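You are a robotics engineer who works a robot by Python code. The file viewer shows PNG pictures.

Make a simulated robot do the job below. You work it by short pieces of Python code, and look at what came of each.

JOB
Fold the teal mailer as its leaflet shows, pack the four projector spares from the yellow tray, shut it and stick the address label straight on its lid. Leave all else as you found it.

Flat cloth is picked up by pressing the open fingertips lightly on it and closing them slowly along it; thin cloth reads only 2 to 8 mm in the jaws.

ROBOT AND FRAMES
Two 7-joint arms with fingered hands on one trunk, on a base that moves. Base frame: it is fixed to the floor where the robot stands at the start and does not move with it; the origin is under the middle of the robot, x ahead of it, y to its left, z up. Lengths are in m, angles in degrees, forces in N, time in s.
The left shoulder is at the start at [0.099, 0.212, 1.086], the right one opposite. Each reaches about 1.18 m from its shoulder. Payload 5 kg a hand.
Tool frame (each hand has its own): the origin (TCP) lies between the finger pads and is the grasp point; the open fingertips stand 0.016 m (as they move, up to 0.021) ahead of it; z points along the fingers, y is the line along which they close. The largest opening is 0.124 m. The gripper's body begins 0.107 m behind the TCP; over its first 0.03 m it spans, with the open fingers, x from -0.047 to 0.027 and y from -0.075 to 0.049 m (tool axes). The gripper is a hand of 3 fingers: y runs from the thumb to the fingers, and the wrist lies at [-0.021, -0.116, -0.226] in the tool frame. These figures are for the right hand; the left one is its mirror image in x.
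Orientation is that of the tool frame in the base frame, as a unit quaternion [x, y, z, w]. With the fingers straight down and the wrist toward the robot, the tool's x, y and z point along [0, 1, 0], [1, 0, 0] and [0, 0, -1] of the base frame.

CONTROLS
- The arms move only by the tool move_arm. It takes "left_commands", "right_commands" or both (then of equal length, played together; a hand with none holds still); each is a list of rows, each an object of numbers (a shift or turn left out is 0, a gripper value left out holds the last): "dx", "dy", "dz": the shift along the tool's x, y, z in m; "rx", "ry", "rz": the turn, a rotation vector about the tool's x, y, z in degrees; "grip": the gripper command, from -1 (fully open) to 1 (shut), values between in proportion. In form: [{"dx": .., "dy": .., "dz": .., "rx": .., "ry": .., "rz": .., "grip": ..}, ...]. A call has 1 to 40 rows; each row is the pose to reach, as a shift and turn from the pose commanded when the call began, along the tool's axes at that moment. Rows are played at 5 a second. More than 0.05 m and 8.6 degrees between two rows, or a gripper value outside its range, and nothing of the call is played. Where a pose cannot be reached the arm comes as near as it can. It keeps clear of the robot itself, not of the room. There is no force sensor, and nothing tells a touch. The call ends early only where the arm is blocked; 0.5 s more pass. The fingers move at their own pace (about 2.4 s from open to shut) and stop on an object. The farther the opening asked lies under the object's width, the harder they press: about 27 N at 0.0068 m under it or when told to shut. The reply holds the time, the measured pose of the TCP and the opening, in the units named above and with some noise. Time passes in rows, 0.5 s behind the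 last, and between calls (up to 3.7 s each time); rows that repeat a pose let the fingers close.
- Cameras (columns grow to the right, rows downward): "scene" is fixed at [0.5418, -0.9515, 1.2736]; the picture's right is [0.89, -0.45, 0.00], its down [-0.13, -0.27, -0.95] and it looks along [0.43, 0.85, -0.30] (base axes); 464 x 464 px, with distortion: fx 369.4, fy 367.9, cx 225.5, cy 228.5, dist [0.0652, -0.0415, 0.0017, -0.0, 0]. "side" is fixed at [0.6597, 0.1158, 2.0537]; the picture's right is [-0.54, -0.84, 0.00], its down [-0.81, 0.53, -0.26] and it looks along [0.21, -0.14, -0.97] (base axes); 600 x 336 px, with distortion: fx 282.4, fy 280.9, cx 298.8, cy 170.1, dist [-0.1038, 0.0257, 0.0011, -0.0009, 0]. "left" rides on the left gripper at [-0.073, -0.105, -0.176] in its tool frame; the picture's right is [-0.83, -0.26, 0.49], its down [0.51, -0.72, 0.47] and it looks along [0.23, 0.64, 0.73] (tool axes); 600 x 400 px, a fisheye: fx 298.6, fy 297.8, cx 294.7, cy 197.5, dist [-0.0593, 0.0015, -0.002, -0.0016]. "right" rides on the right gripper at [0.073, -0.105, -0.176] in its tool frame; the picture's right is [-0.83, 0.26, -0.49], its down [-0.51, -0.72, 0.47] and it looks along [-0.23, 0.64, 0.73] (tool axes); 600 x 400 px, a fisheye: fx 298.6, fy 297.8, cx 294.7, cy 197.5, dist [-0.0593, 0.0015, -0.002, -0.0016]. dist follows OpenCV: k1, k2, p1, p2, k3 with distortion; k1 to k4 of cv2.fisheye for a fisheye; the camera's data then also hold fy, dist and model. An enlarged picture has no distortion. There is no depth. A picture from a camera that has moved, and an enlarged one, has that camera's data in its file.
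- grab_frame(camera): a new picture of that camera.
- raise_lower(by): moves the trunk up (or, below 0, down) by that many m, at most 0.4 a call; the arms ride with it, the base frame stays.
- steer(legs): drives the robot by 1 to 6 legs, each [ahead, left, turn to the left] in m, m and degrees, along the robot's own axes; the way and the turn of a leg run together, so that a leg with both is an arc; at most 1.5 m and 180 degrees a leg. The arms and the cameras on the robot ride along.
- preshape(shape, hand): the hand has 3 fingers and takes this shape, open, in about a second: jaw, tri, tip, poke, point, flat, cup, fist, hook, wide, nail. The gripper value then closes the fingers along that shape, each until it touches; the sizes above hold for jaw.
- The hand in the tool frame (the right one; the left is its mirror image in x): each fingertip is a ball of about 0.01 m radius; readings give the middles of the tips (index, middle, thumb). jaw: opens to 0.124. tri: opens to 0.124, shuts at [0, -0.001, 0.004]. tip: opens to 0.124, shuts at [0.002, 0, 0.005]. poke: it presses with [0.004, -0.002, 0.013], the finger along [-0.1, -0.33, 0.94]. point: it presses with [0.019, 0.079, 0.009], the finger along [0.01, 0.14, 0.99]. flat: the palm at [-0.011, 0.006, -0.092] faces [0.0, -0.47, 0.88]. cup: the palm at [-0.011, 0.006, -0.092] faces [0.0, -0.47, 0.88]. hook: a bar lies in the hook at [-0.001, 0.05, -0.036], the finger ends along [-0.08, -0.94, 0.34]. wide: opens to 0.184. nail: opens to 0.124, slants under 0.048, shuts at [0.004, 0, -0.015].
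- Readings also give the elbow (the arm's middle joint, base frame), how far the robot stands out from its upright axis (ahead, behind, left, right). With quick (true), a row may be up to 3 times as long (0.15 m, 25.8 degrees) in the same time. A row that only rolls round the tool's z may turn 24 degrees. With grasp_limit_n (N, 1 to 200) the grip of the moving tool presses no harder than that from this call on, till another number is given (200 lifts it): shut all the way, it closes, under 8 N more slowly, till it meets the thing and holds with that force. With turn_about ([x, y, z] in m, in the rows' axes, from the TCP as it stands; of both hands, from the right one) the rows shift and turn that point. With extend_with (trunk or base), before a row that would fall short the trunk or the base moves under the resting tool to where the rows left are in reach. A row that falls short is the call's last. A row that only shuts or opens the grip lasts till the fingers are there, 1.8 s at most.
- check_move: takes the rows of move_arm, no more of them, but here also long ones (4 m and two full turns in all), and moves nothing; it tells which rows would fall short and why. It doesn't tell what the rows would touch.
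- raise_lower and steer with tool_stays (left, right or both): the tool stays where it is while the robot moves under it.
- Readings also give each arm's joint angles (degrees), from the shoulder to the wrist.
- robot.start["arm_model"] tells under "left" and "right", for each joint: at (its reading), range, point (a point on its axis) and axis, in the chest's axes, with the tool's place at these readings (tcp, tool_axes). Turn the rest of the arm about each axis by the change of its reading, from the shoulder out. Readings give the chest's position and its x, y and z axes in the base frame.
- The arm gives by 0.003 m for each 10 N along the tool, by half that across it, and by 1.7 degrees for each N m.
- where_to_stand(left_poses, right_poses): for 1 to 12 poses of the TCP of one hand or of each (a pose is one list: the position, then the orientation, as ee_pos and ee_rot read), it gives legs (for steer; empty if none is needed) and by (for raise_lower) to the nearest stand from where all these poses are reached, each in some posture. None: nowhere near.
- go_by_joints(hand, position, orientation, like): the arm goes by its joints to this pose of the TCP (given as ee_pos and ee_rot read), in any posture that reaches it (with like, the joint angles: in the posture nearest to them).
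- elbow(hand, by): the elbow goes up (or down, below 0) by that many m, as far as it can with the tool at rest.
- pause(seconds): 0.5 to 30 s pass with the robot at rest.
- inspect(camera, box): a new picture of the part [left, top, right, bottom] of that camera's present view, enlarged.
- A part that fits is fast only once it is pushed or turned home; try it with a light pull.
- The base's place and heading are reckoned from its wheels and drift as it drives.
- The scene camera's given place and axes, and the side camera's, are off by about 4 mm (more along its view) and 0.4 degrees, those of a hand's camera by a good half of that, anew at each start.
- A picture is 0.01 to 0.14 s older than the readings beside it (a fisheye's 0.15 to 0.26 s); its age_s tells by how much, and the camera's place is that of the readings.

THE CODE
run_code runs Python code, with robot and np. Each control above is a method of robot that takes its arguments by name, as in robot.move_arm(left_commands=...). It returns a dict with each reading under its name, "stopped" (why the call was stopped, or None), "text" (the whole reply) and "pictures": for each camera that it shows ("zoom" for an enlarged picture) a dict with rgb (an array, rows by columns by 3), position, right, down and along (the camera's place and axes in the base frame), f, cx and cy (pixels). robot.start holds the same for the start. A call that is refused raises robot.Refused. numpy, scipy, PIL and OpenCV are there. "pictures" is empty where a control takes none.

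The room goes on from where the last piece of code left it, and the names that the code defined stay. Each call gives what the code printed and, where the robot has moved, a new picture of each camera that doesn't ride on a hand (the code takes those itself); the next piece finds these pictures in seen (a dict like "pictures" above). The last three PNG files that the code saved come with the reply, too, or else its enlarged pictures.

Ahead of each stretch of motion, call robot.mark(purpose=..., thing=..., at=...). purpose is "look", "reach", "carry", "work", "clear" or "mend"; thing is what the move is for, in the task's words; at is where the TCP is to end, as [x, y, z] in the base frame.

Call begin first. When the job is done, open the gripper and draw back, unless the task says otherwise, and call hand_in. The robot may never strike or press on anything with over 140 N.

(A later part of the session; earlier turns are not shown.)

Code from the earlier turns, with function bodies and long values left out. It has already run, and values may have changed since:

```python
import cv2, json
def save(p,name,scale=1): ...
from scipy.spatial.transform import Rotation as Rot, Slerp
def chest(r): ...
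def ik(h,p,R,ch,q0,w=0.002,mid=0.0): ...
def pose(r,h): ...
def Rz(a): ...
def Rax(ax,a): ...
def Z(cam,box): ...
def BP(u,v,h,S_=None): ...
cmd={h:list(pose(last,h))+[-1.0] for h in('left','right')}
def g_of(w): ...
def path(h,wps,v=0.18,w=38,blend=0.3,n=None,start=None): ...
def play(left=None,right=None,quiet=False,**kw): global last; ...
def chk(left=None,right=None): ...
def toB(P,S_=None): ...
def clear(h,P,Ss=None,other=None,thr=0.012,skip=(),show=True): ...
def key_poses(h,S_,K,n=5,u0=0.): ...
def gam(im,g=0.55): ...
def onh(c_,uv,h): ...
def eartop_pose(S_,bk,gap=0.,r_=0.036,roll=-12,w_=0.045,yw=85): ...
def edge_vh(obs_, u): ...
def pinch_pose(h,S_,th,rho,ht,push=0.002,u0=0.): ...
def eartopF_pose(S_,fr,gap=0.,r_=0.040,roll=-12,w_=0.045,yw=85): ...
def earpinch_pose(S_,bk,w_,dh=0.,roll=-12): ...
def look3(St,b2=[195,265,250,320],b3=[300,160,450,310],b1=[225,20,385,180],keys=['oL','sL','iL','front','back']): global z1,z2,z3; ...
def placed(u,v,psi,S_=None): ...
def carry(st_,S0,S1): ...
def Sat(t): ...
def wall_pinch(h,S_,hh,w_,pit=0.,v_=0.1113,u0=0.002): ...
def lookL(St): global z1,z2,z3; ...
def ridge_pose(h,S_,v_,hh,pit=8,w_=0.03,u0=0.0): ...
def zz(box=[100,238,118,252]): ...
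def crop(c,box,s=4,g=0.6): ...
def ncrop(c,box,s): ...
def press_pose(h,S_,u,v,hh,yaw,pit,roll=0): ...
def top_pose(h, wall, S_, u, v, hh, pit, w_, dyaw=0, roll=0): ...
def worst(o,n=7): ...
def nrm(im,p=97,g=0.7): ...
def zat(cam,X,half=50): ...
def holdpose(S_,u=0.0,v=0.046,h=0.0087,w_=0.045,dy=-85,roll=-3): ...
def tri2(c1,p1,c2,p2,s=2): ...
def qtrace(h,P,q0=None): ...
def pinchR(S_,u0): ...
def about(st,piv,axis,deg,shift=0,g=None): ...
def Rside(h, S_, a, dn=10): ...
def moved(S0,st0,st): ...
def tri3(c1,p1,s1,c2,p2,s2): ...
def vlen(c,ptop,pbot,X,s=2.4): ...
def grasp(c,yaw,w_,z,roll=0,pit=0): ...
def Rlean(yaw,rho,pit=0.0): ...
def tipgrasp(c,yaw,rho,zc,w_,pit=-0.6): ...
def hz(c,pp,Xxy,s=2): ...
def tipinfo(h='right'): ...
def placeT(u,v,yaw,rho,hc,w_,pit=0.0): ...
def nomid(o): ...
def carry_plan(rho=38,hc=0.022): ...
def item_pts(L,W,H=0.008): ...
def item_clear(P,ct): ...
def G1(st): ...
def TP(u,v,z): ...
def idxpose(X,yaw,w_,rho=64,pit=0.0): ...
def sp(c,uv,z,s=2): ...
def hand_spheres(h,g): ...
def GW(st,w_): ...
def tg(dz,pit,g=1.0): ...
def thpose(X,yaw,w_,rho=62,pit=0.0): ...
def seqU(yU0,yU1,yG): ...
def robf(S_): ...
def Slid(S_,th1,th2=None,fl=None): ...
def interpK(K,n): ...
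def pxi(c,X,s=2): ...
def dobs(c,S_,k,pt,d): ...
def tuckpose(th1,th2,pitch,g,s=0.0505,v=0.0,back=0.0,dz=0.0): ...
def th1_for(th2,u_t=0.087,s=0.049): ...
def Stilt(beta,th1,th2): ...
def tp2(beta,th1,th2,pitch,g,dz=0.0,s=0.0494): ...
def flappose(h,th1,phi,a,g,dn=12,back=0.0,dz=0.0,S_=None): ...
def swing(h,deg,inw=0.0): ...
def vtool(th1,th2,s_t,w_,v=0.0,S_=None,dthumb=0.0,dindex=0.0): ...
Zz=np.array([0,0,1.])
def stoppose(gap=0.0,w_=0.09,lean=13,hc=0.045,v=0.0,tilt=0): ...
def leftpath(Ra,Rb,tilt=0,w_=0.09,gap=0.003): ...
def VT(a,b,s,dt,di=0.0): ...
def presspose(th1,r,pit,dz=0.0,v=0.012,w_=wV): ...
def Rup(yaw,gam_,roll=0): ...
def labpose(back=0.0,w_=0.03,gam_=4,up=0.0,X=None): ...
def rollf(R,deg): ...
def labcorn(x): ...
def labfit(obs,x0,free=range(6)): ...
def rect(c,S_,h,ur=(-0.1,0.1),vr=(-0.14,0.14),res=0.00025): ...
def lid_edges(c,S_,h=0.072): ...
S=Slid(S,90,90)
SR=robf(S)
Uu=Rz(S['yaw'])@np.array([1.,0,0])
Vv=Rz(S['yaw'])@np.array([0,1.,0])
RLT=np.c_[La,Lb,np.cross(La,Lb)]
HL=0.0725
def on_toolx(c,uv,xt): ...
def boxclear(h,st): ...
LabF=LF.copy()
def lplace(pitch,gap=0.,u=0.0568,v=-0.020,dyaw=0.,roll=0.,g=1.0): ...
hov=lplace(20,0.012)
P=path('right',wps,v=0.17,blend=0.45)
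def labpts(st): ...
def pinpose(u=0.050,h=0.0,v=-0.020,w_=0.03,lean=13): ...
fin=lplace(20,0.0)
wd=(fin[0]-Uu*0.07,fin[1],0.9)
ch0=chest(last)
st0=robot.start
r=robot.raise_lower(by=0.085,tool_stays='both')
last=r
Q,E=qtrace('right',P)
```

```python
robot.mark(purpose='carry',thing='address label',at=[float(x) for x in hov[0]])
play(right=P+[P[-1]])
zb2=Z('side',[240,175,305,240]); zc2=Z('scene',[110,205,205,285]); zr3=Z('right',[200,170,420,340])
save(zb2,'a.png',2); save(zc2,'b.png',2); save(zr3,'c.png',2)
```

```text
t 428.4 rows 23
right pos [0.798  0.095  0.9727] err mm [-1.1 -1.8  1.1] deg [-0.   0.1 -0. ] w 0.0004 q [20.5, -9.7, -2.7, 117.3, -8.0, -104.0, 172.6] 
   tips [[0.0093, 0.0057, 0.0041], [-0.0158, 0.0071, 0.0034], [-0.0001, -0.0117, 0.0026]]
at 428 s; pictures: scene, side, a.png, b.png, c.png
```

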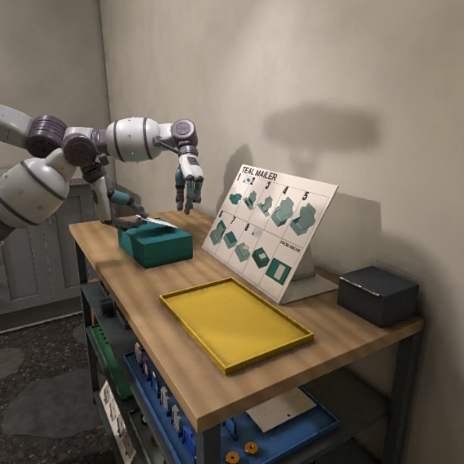

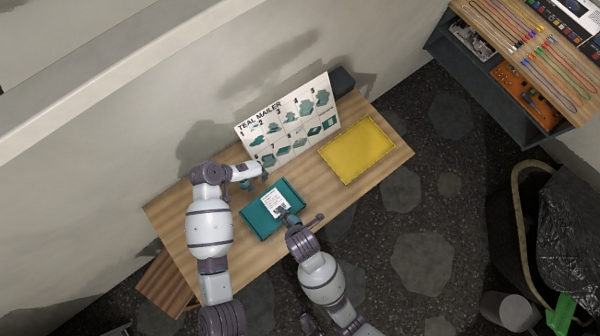

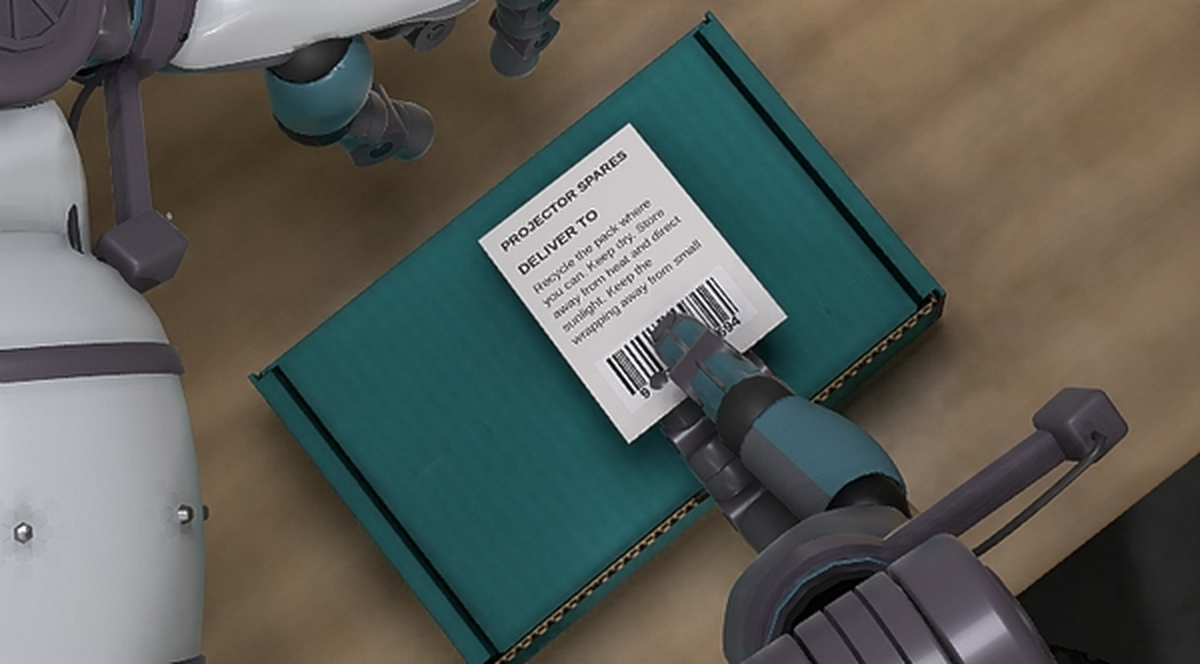

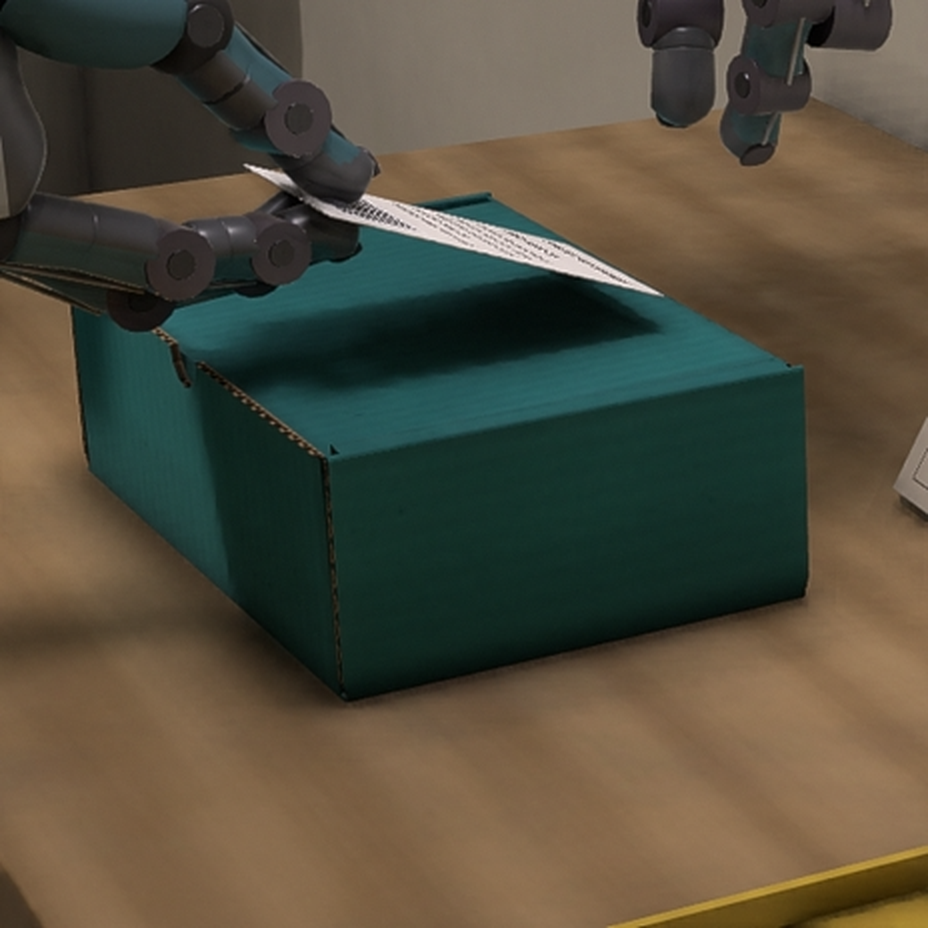

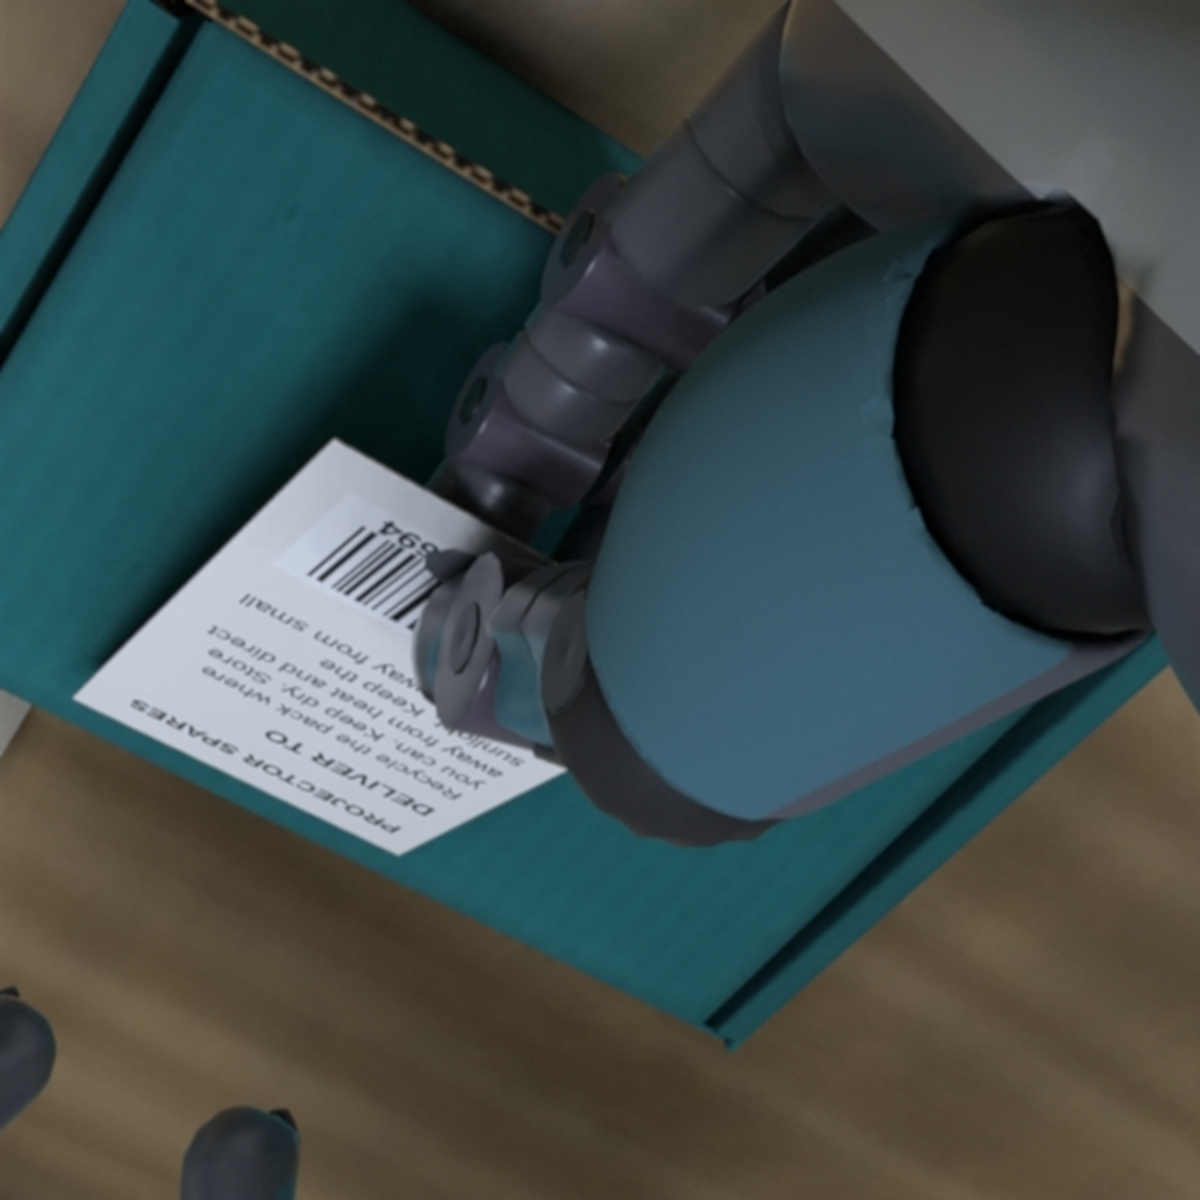

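```python
obs_f=[(zb2,'BL',(479,240)),(zb2,'BR',(630,123)),(zb2,'FR',(788,318)),(zb2,'FL',(628,443)),
 (zc2,'BR',(665,296)),(zc2,'FL',(243,164))]
obs_h=[(zr3,'FR',(334,437)),(zr3,'BR',(73,698)),(zr3,'BL',(399,855))]
pT,RT=pose(last,'right')[:2]
x0=np.r_[pT+RT@LabF,Rot.from_matrix(RT@RLT).as_rotvec()]
def labrep(x,S_):
    Rl=Rz(-S_['yaw'])@cv2.Rodrigues(x[3:6])[0]
    print('  ypr',np.degrees([np.arctan2(Rl[1,0],Rl[0,0]),np.arcsin(-Rl[2,0]),np.arcsin(Rl[2,1])]).round(2),{k:toB(v,S_).round(4) for k,v in labcorn(x).items()})
xF=labfit(obs_f,x0); labrep(xF,S)
xH=labfit(obs_h,x0); labrep(xH,SR)
e,im=lid_edges(zb2,S); print({k:(round(np.degrees(v[0]),2),round(v[1],4)) for k,v in e.items()})
imr,us,vs=rect(zr3,SR,0.072); save(imr,'a.png'); save(im,'b.png')
for nm,uv in dict(BLcorner=(731,1051),FRcorner=(178,17),slotBL=(711,1026)).items(): print(nm,toB(sp(zr3,uv,0.9255),SR).round(4))
for nm,uv in dict(BR=(804,367),FR=(327,459),BL=(491,193)).items(): print(nm,[toB(sp(zc2,uv,z),S).round(4) for z in (0.9245,0.9255,0.9265)])
```

```text
res [-0.3 -0.   0.3 -0.2 -0.1 -0.2  0.   0.2  0.   0.1 -0.2 -0. ]
  ypr [-2.05 21.5  -1.62] {'FL': array([-0.0482,  0.0175,  0.1236]), 'FR': array([-0.05  , -0.0585,  0.1258]), 'BL': array([0.0575, 0.0138, 0.0819]), 'BR': array([ 0.0557, -0.0623,  0.0841])}
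res [-0. -0. -0.  0.  0. -0.]
  ypr [-1.57 21.26 -1.48] {'FL': array([-0.0472,  0.0186,  0.1218]), 'FR': array([-0.0485, -0.0575,  0.1237]), 'BL': array([0.0587, 0.0157, 0.0805]), 'BR': array([ 0.0574, -0.0604,  0.0825])}
{'back': (np.float64(0.07), np.float64(0.0728)), 'left': (np.float64(0.06), np.float64(0.1064)), 'right': (np.float64(-0.31), np.float64(-0.106))}
BLcorner [0.0765 0.1187 0.072 ]
FRcorner [-0.071  -0.1081  0.072 ]
slotBL [0.0722 0.1095 0.072 ]
BR [array([ 0.0773, -0.112 ,  0.071 ]), array([ 0.0759, -0.1146,  0.072 ]), array([ 0.0745, -0.1173,  0.073 ])]
FR [array([-0.0746, -0.1117,  0.071 ]), array([-0.0756, -0.1144,  0.072 ]), array([-0.0765, -0.1171,  0.073 ])]
BL [array([0.0771, 0.1207, 0.071 ]), array([0.0757, 0.1173, 0.072 ]), array([0.0743, 0.114 , 0.073 ])]
at 428 s; pictures: a.png, b.png
```

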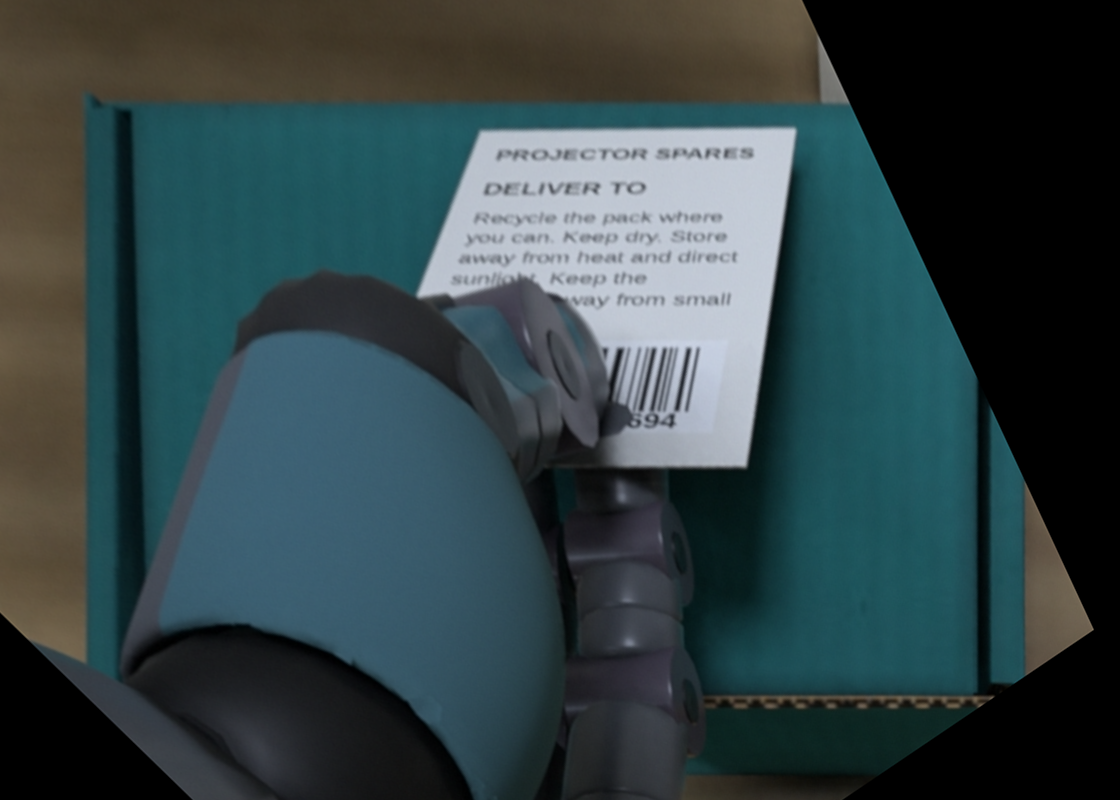

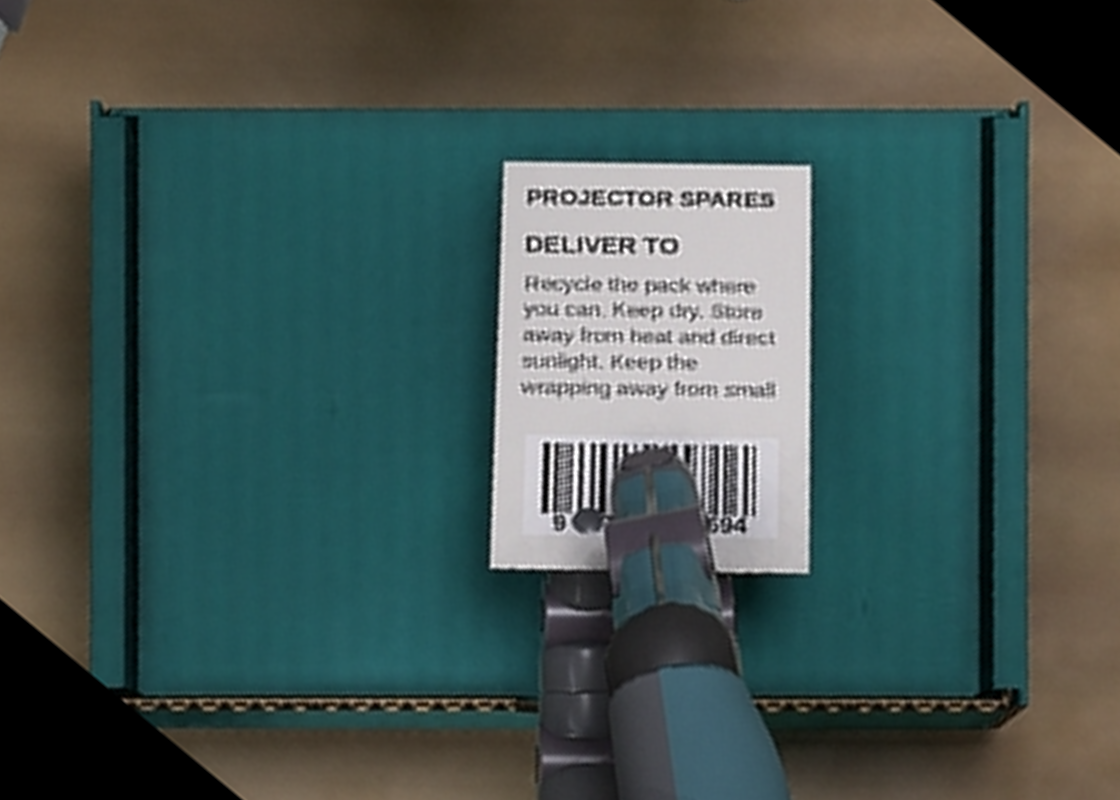

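```python
cR=cmd['right']; Xf=BP(0.0568,-0.0241,0.0823,SR)
ax=cv2.Rodrigues(xF[3:6])[0][:,0]
Rc=Rz(1.6)@Rax(list(ax),1.5)
setR=(Xf+Rc@(cR[0]-Xf)+Vv*0.004-Zz*0.009,Rc@cR[1],1.0)
def pinpose(u=0.052,h=0.0,v=-0.020,w_=0.03,lean=13,tilt=1.5):
    t=np.radians(tilt); y=-Vv*np.cos(t)+Zz*np.sin(t); z0=-Zz*np.cos(t)-Vv*np.sin(t); z=z0*np.cos(np.radians(lean))-Uu*np.sin(np.radians(lean)); R=np.c_[np.cross(y,z),y,z]
    X=BP(u,v,0.072+0.012+h,SR); return (X-R@np.array([0,-0.0006,0.0046]),R,g_of(w_))
hovL=pinpose(h=0.011)
n=7; PR=path('right',[setR],n=n); PL=path('left',[(pinpose(u=0.06,h=0.03)[0],hovL[1]),hovL],n=n,blend=0.5)
clear('left',PL,SR,PR,thr=0.015); print(boxclear('right',setR),boxclear('right',GW(setR,0.008)))
wd=(setR[0]-Uu*0.06-Zz*0.004,setR[1],g_of(0.008))
chk(left=PL,right=PR+[wd])
print([toB(hovL[0]+hovL[1]@np.array(t),SR).round(4) for t in last['left_fingertips']])
```

```text
left 7 rows: lid/idxT 14@6, lid/thT 13@6
(np.float64(6.2), 'mid2', array([-0.072,  0.   ,  0.091])) (np.float64(2.4), 'mid2', array([-0.074,  0.   ,  0.087]))
every row is in reach
left fingertips at the last pose, as now bent (base frame): [[0.893, 0.081, 0.952], [0.917, 0.114, 1.007], [0.888, 0.131, 0.951]]
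right fingertips at the last pose, as now bent (base frame): [[0.741, 0.083, 0.952], [0.737, 0.108, 0.951], [0.747, 0.093, 0.967]]
[array([ 0.0511, -0.0453,  0.0952]), array([ 0.0781, -0.0163,  0.151 ]), array([0.0523, 0.0054, 0.095 ])]
at 428 s; pictures: scene, side
```

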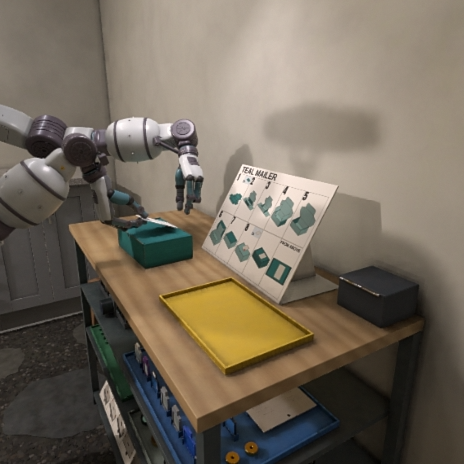

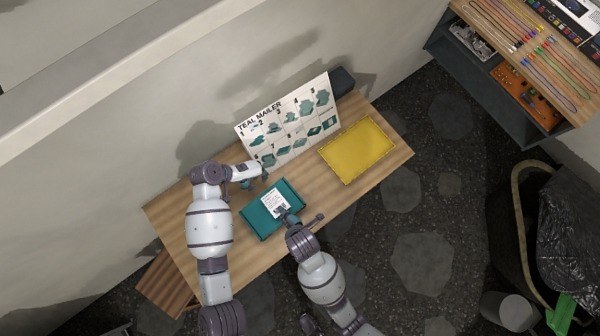

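```python
Rc=Rz(1.7)@Rax(list(ax),1.5)
setR=(Xf+Rc@(cR[0]-Xf)+Vv*0.004-Zz*0.009,Rc@cR[1],1.0)
PR=path('right',[setR],n=5)
robot.mark(purpose='carry',thing='address label',at=[float(x) for x in setR[0]])
play(left=PL,right=PR)
zb2=Z('side',[240,175,305,240]); zc2=Z('scene',[125,200,190,255]); zr3=Z('right',[200,170,420,340])
save(zb2,'a.png',2); save(zc2,'b.png',2); save(zr3,'c.png',2)
```

```text
t 430.2 rows 7
left pos [0.8908 0.1059 0.954 ] err mm [-1.2 -0.6  1. ] deg [ 0.2 -0.  -0.1] w 0.0273 q [64.2, 2.0, -42.3, 53.1, 72.6, -82.9, -47.4] 
   tips [[-0.0008, 0.0247, 0.0053], [0.0128, -0.0028, -0.0559], [0.0001, -0.026, 0.0039]]
right pos [0.7983 0.0987 0.9618] err mm [-0.6  0.7 -0.9] deg [-0.  -0.   0.2] w 0.0 q [19.8, -9.3, -2.1, 116.9, -5.6, -102.7, 172.1] 
   tips [[0.0093, 0.0057, 0.0041], [-0.0161, 0.0059, 0.0042], [-0.0001, -0.0117, 0.0026]]
at 430 s; pictures: scene, side, a.png, b.png, c.png
```

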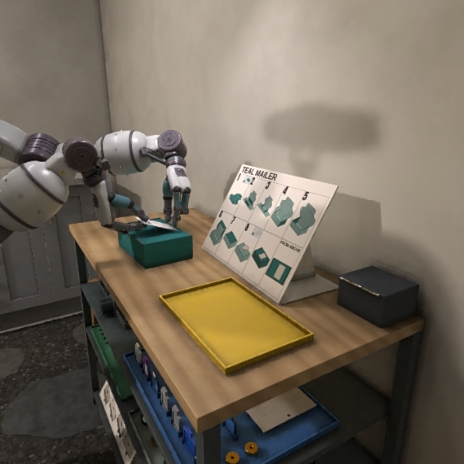

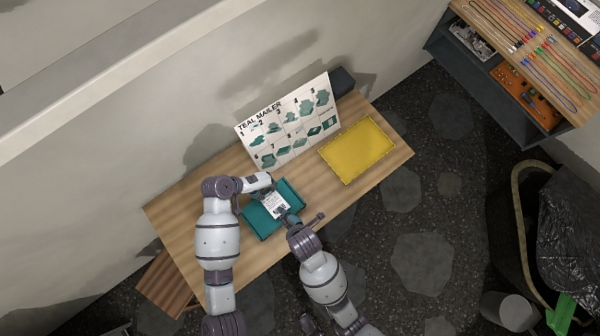

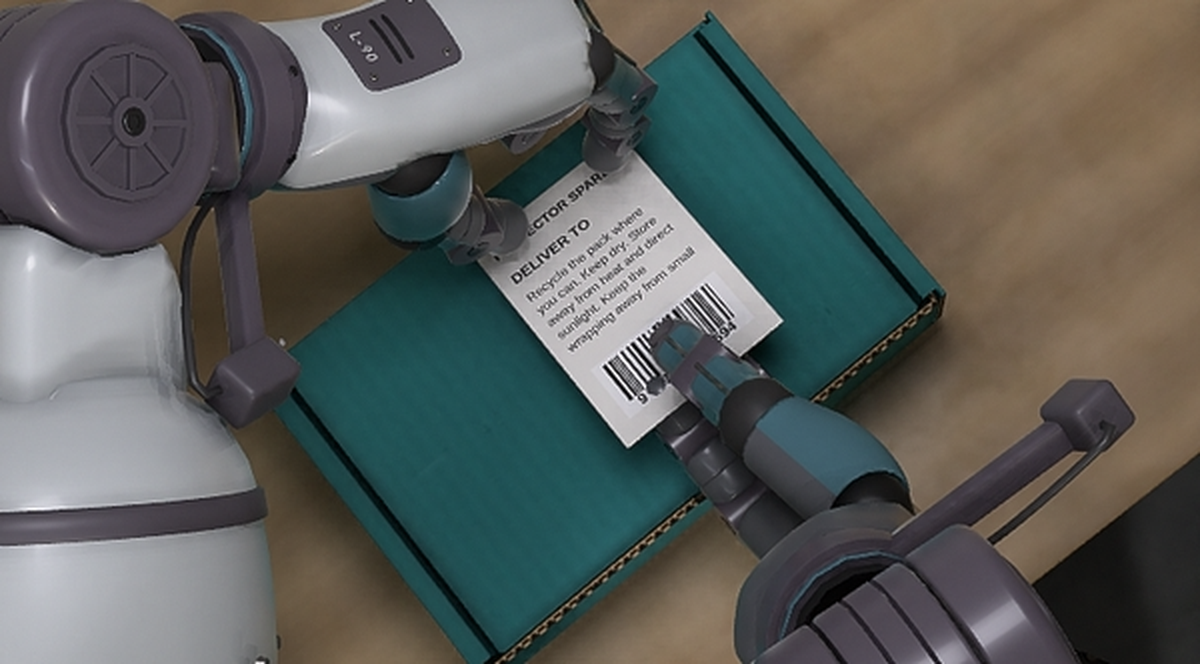

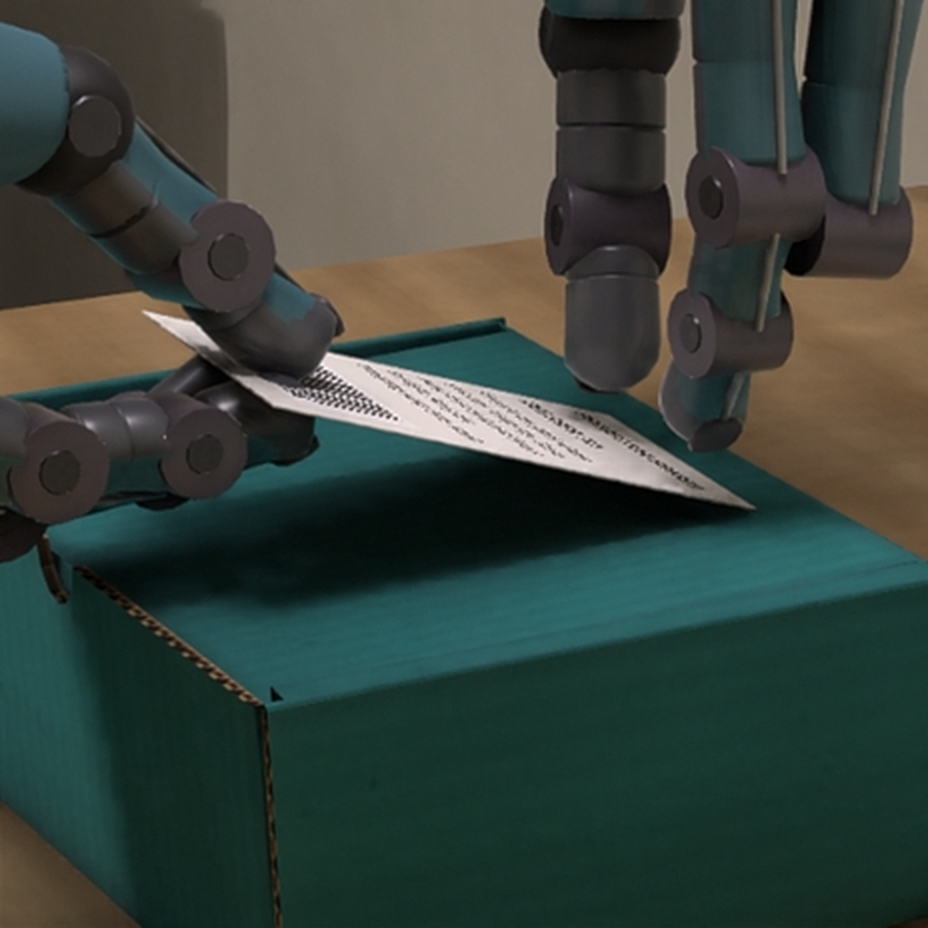

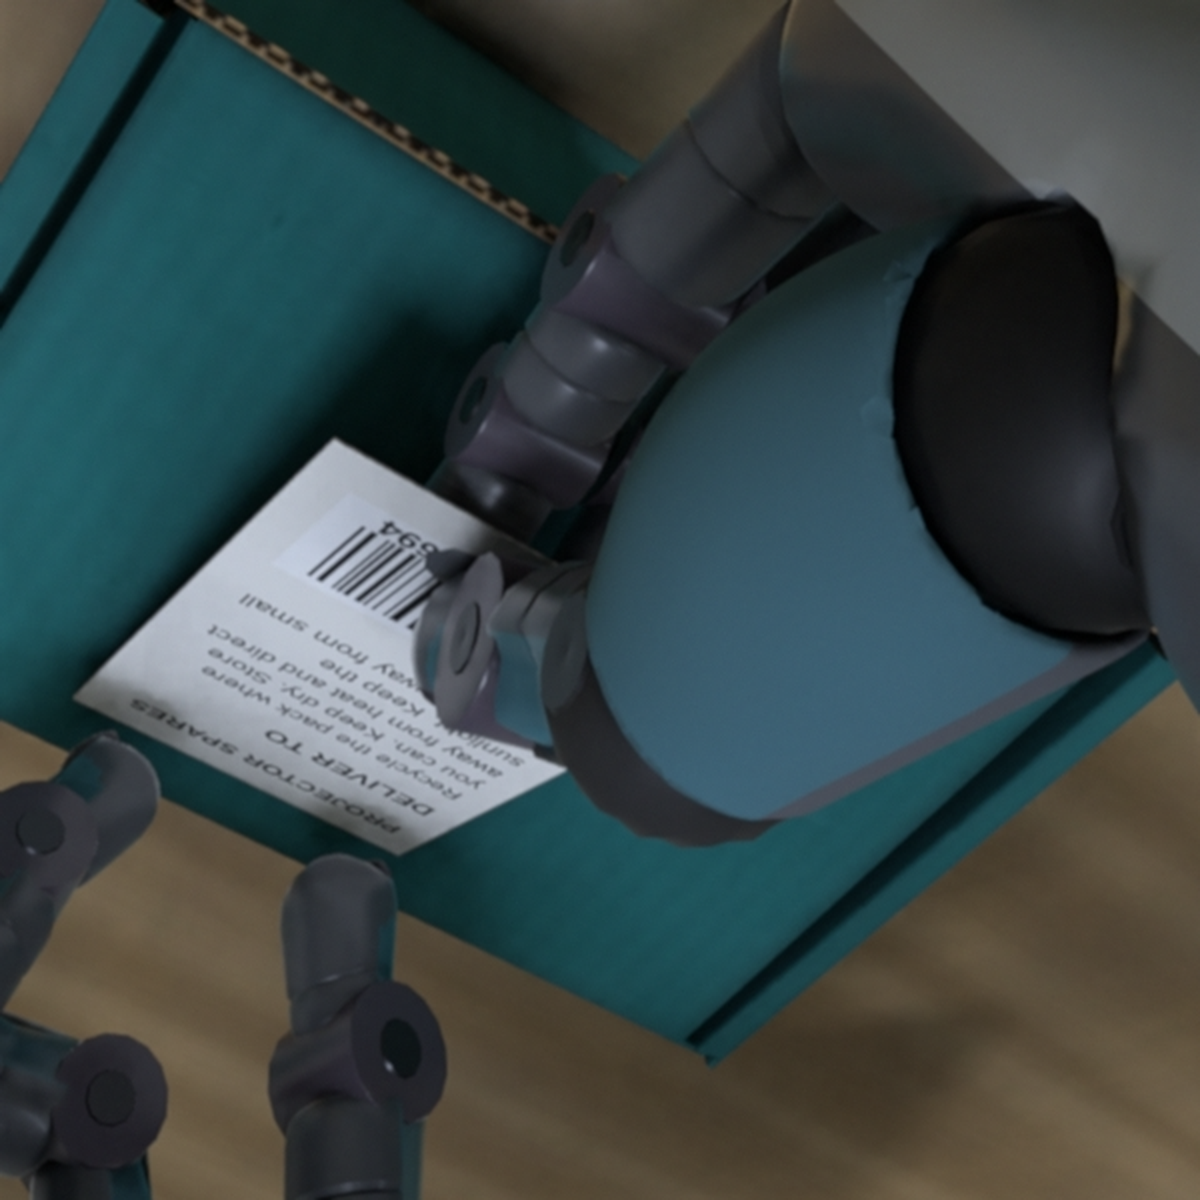

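```python
obs_f=[(zb2,'FR',(782,322)),(zb2,'FL',(626,447)),(zc2,'BR',(756,508)),(zc2,'FL',(143,311)),(zc2,'BL',(608,416)),(zc2,'FR',(274,407))]
obs_h=[(zr3,'FR',(334,437)),(zr3,'BR',(73,698)),(zr3,'BL',(399,855))]
pT,RT=pose(last,'right')[:2]
x0=np.r_[pT+RT@LabF,Rot.from_matrix(RT@RLT).as_rotvec()]
xF=labfit(obs_f,x0); labrep(xF,S)
xH=labfit(obs_h,x0); labrep(xH,SR)
pL,RL_=pose(last,'left')[:2]
TL_=[pL+RL_@np.array(t) for t in last['left_fingertips']]; print([toB(t,SR).round(4) for t in TL_])
for nm,p1,p2 in (('idx',(704,407),(118,787)),('th',(611,352),(335,905))):
    X_,e_=tri3(zc2,p1,2,zr3,p2,2); print(nm,toB(X_,S).round(4),round(e_,4))
imr,us,vs=rect(zr3,SR,0.072); save(imr,'a.png')
zl3=Z('left',[190,170,410,340]); save(zl3,'b.png',2)
```

```text
res [ 0.2 -0.2 -0.1  0.5  0.4  0.4 -0.2  0.   0.2 -0.2  0.  -0.2]
  ypr [ 0.24 20.82  1.45] {'FL': array([-0.0481,  0.0194,  0.1156]), 'FR': array([-0.0485, -0.0567,  0.1137]), 'BL': array([0.0582, 0.0198, 0.0752]), 'BR': array([ 0.0578, -0.0563,  0.0733])}
res [-0.  0.  0. -0.  0. -0.]
  ypr [ 0.14 21.08 -0.11] {'FL': array([-0.0485,  0.0214,  0.1128]), 'FR': array([-0.0483, -0.0547,  0.113 ]), 'BL': array([0.0576, 0.0216, 0.0719]), 'BR': array([ 0.0578, -0.0545,  0.0721])}
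[array([ 0.0498, -0.0457,  0.0961]), array([ 0.0768, -0.017 ,  0.152 ]), array([0.051 , 0.005 , 0.0961])]
idx [ 0.0531 -0.0414  0.0932] 0.0001
th [0.0541 0.0066 0.0945] 0.0016
at 430 s; pictures: a.png, b.png
```

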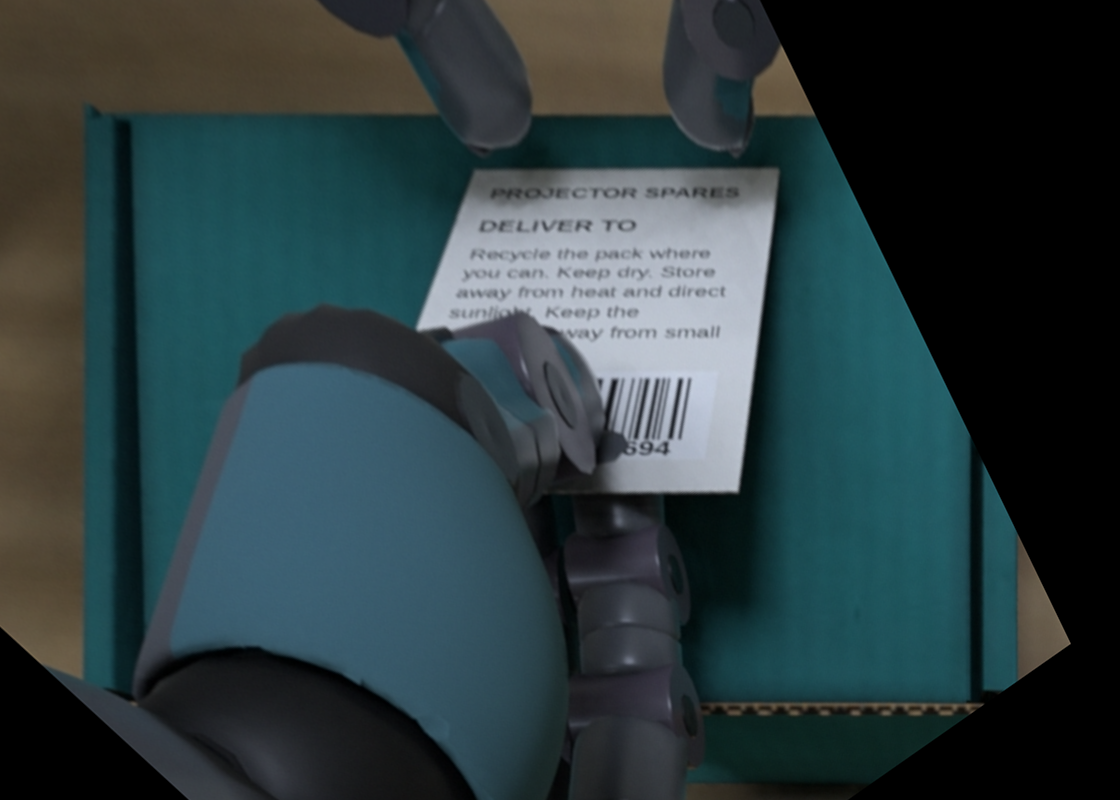

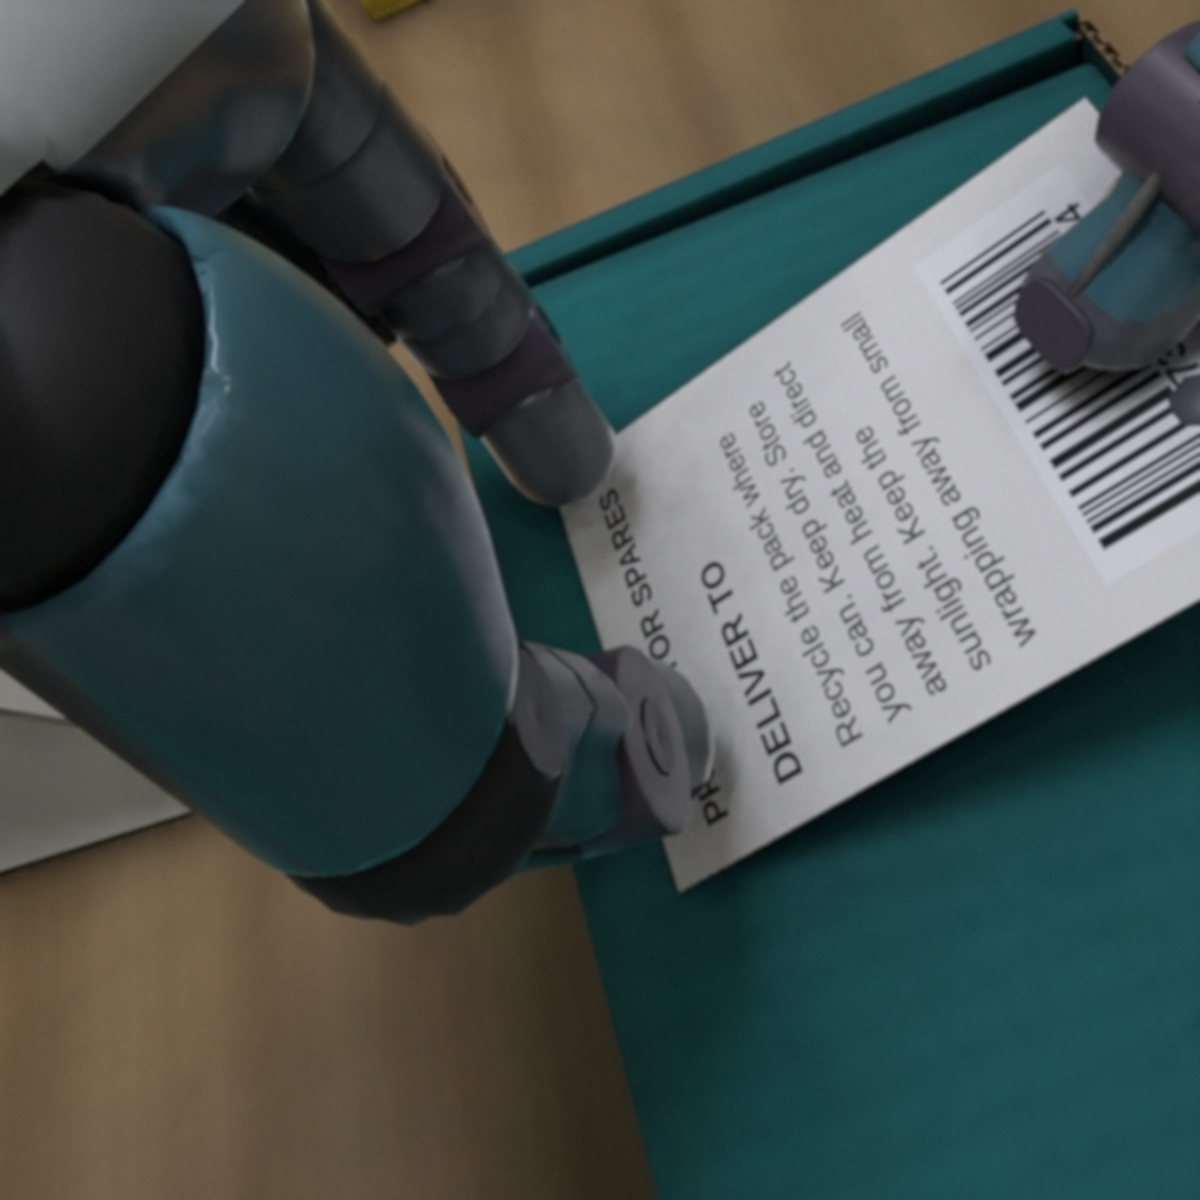

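```python
pin=(cmd['left'][0]-Zz*0.0105,cmd['left'][1],cmd['left'][2])
dnR=(cmd['right'][0]-Zz*0.001-Vv*0.001,cmd['right'][1],1.0)
robot.mark(purpose='work',thing='address label',at=[float(x) for x in pin[0]])
PL=path('left',[pin],n=4); PR=path('right',[dnR],n=2)
play(left=PL+[pin],right=PR)
zc2=Z('scene',[125,200,190,255]); zl3=Z('left',[190,170,410,340]); zr3=Z('right',[200,170,420,340])
save(zc2,'a.png',2); save(zl3,'b.png',2); save(zr3,'c.png',2)
pL,RL_=pose(last,'left')[:2]; print([toB(pL+RL_@np.array(t),SR).round(4) for t in last['left_fingertips']])
```

```text
t 431.2 rows 5
left pos [0.8918 0.1048 0.9458] err mm [-0.2 -1.7  3.3] deg [ 0.2 -0.  -0.1] w 0.0273 q [64.0, 1.8, -42.3, 52.2, 72.5, -82.4, -48.2] 
   tips [[-0.0008, 0.0247, 0.0053], [0.0128, -0.0028, -0.0559], [0.0001, -0.026, 0.0039]]
right pos [0.7989 0.0961 0.9618] err mm [-0.1 -0.9  0.1] deg [-0.1 -0.2  0.1] w 0.0 q [19.6, -9.2, -2.0, 116.9, -5.6, -102.6, 172.0] 
   tips [[0.0093, 0.0057, 0.0041], [-0.0158, 0.0062, 0.0051], [-0.0001, -0.0117, 0.0026]]
[array([ 0.0506, -0.0469,  0.0879]), array([ 0.0776, -0.0182,  0.1438]), array([0.0519, 0.0038, 0.0879])]
at 431 s; pictures: scene, side, a.png, b.png, c.png
```

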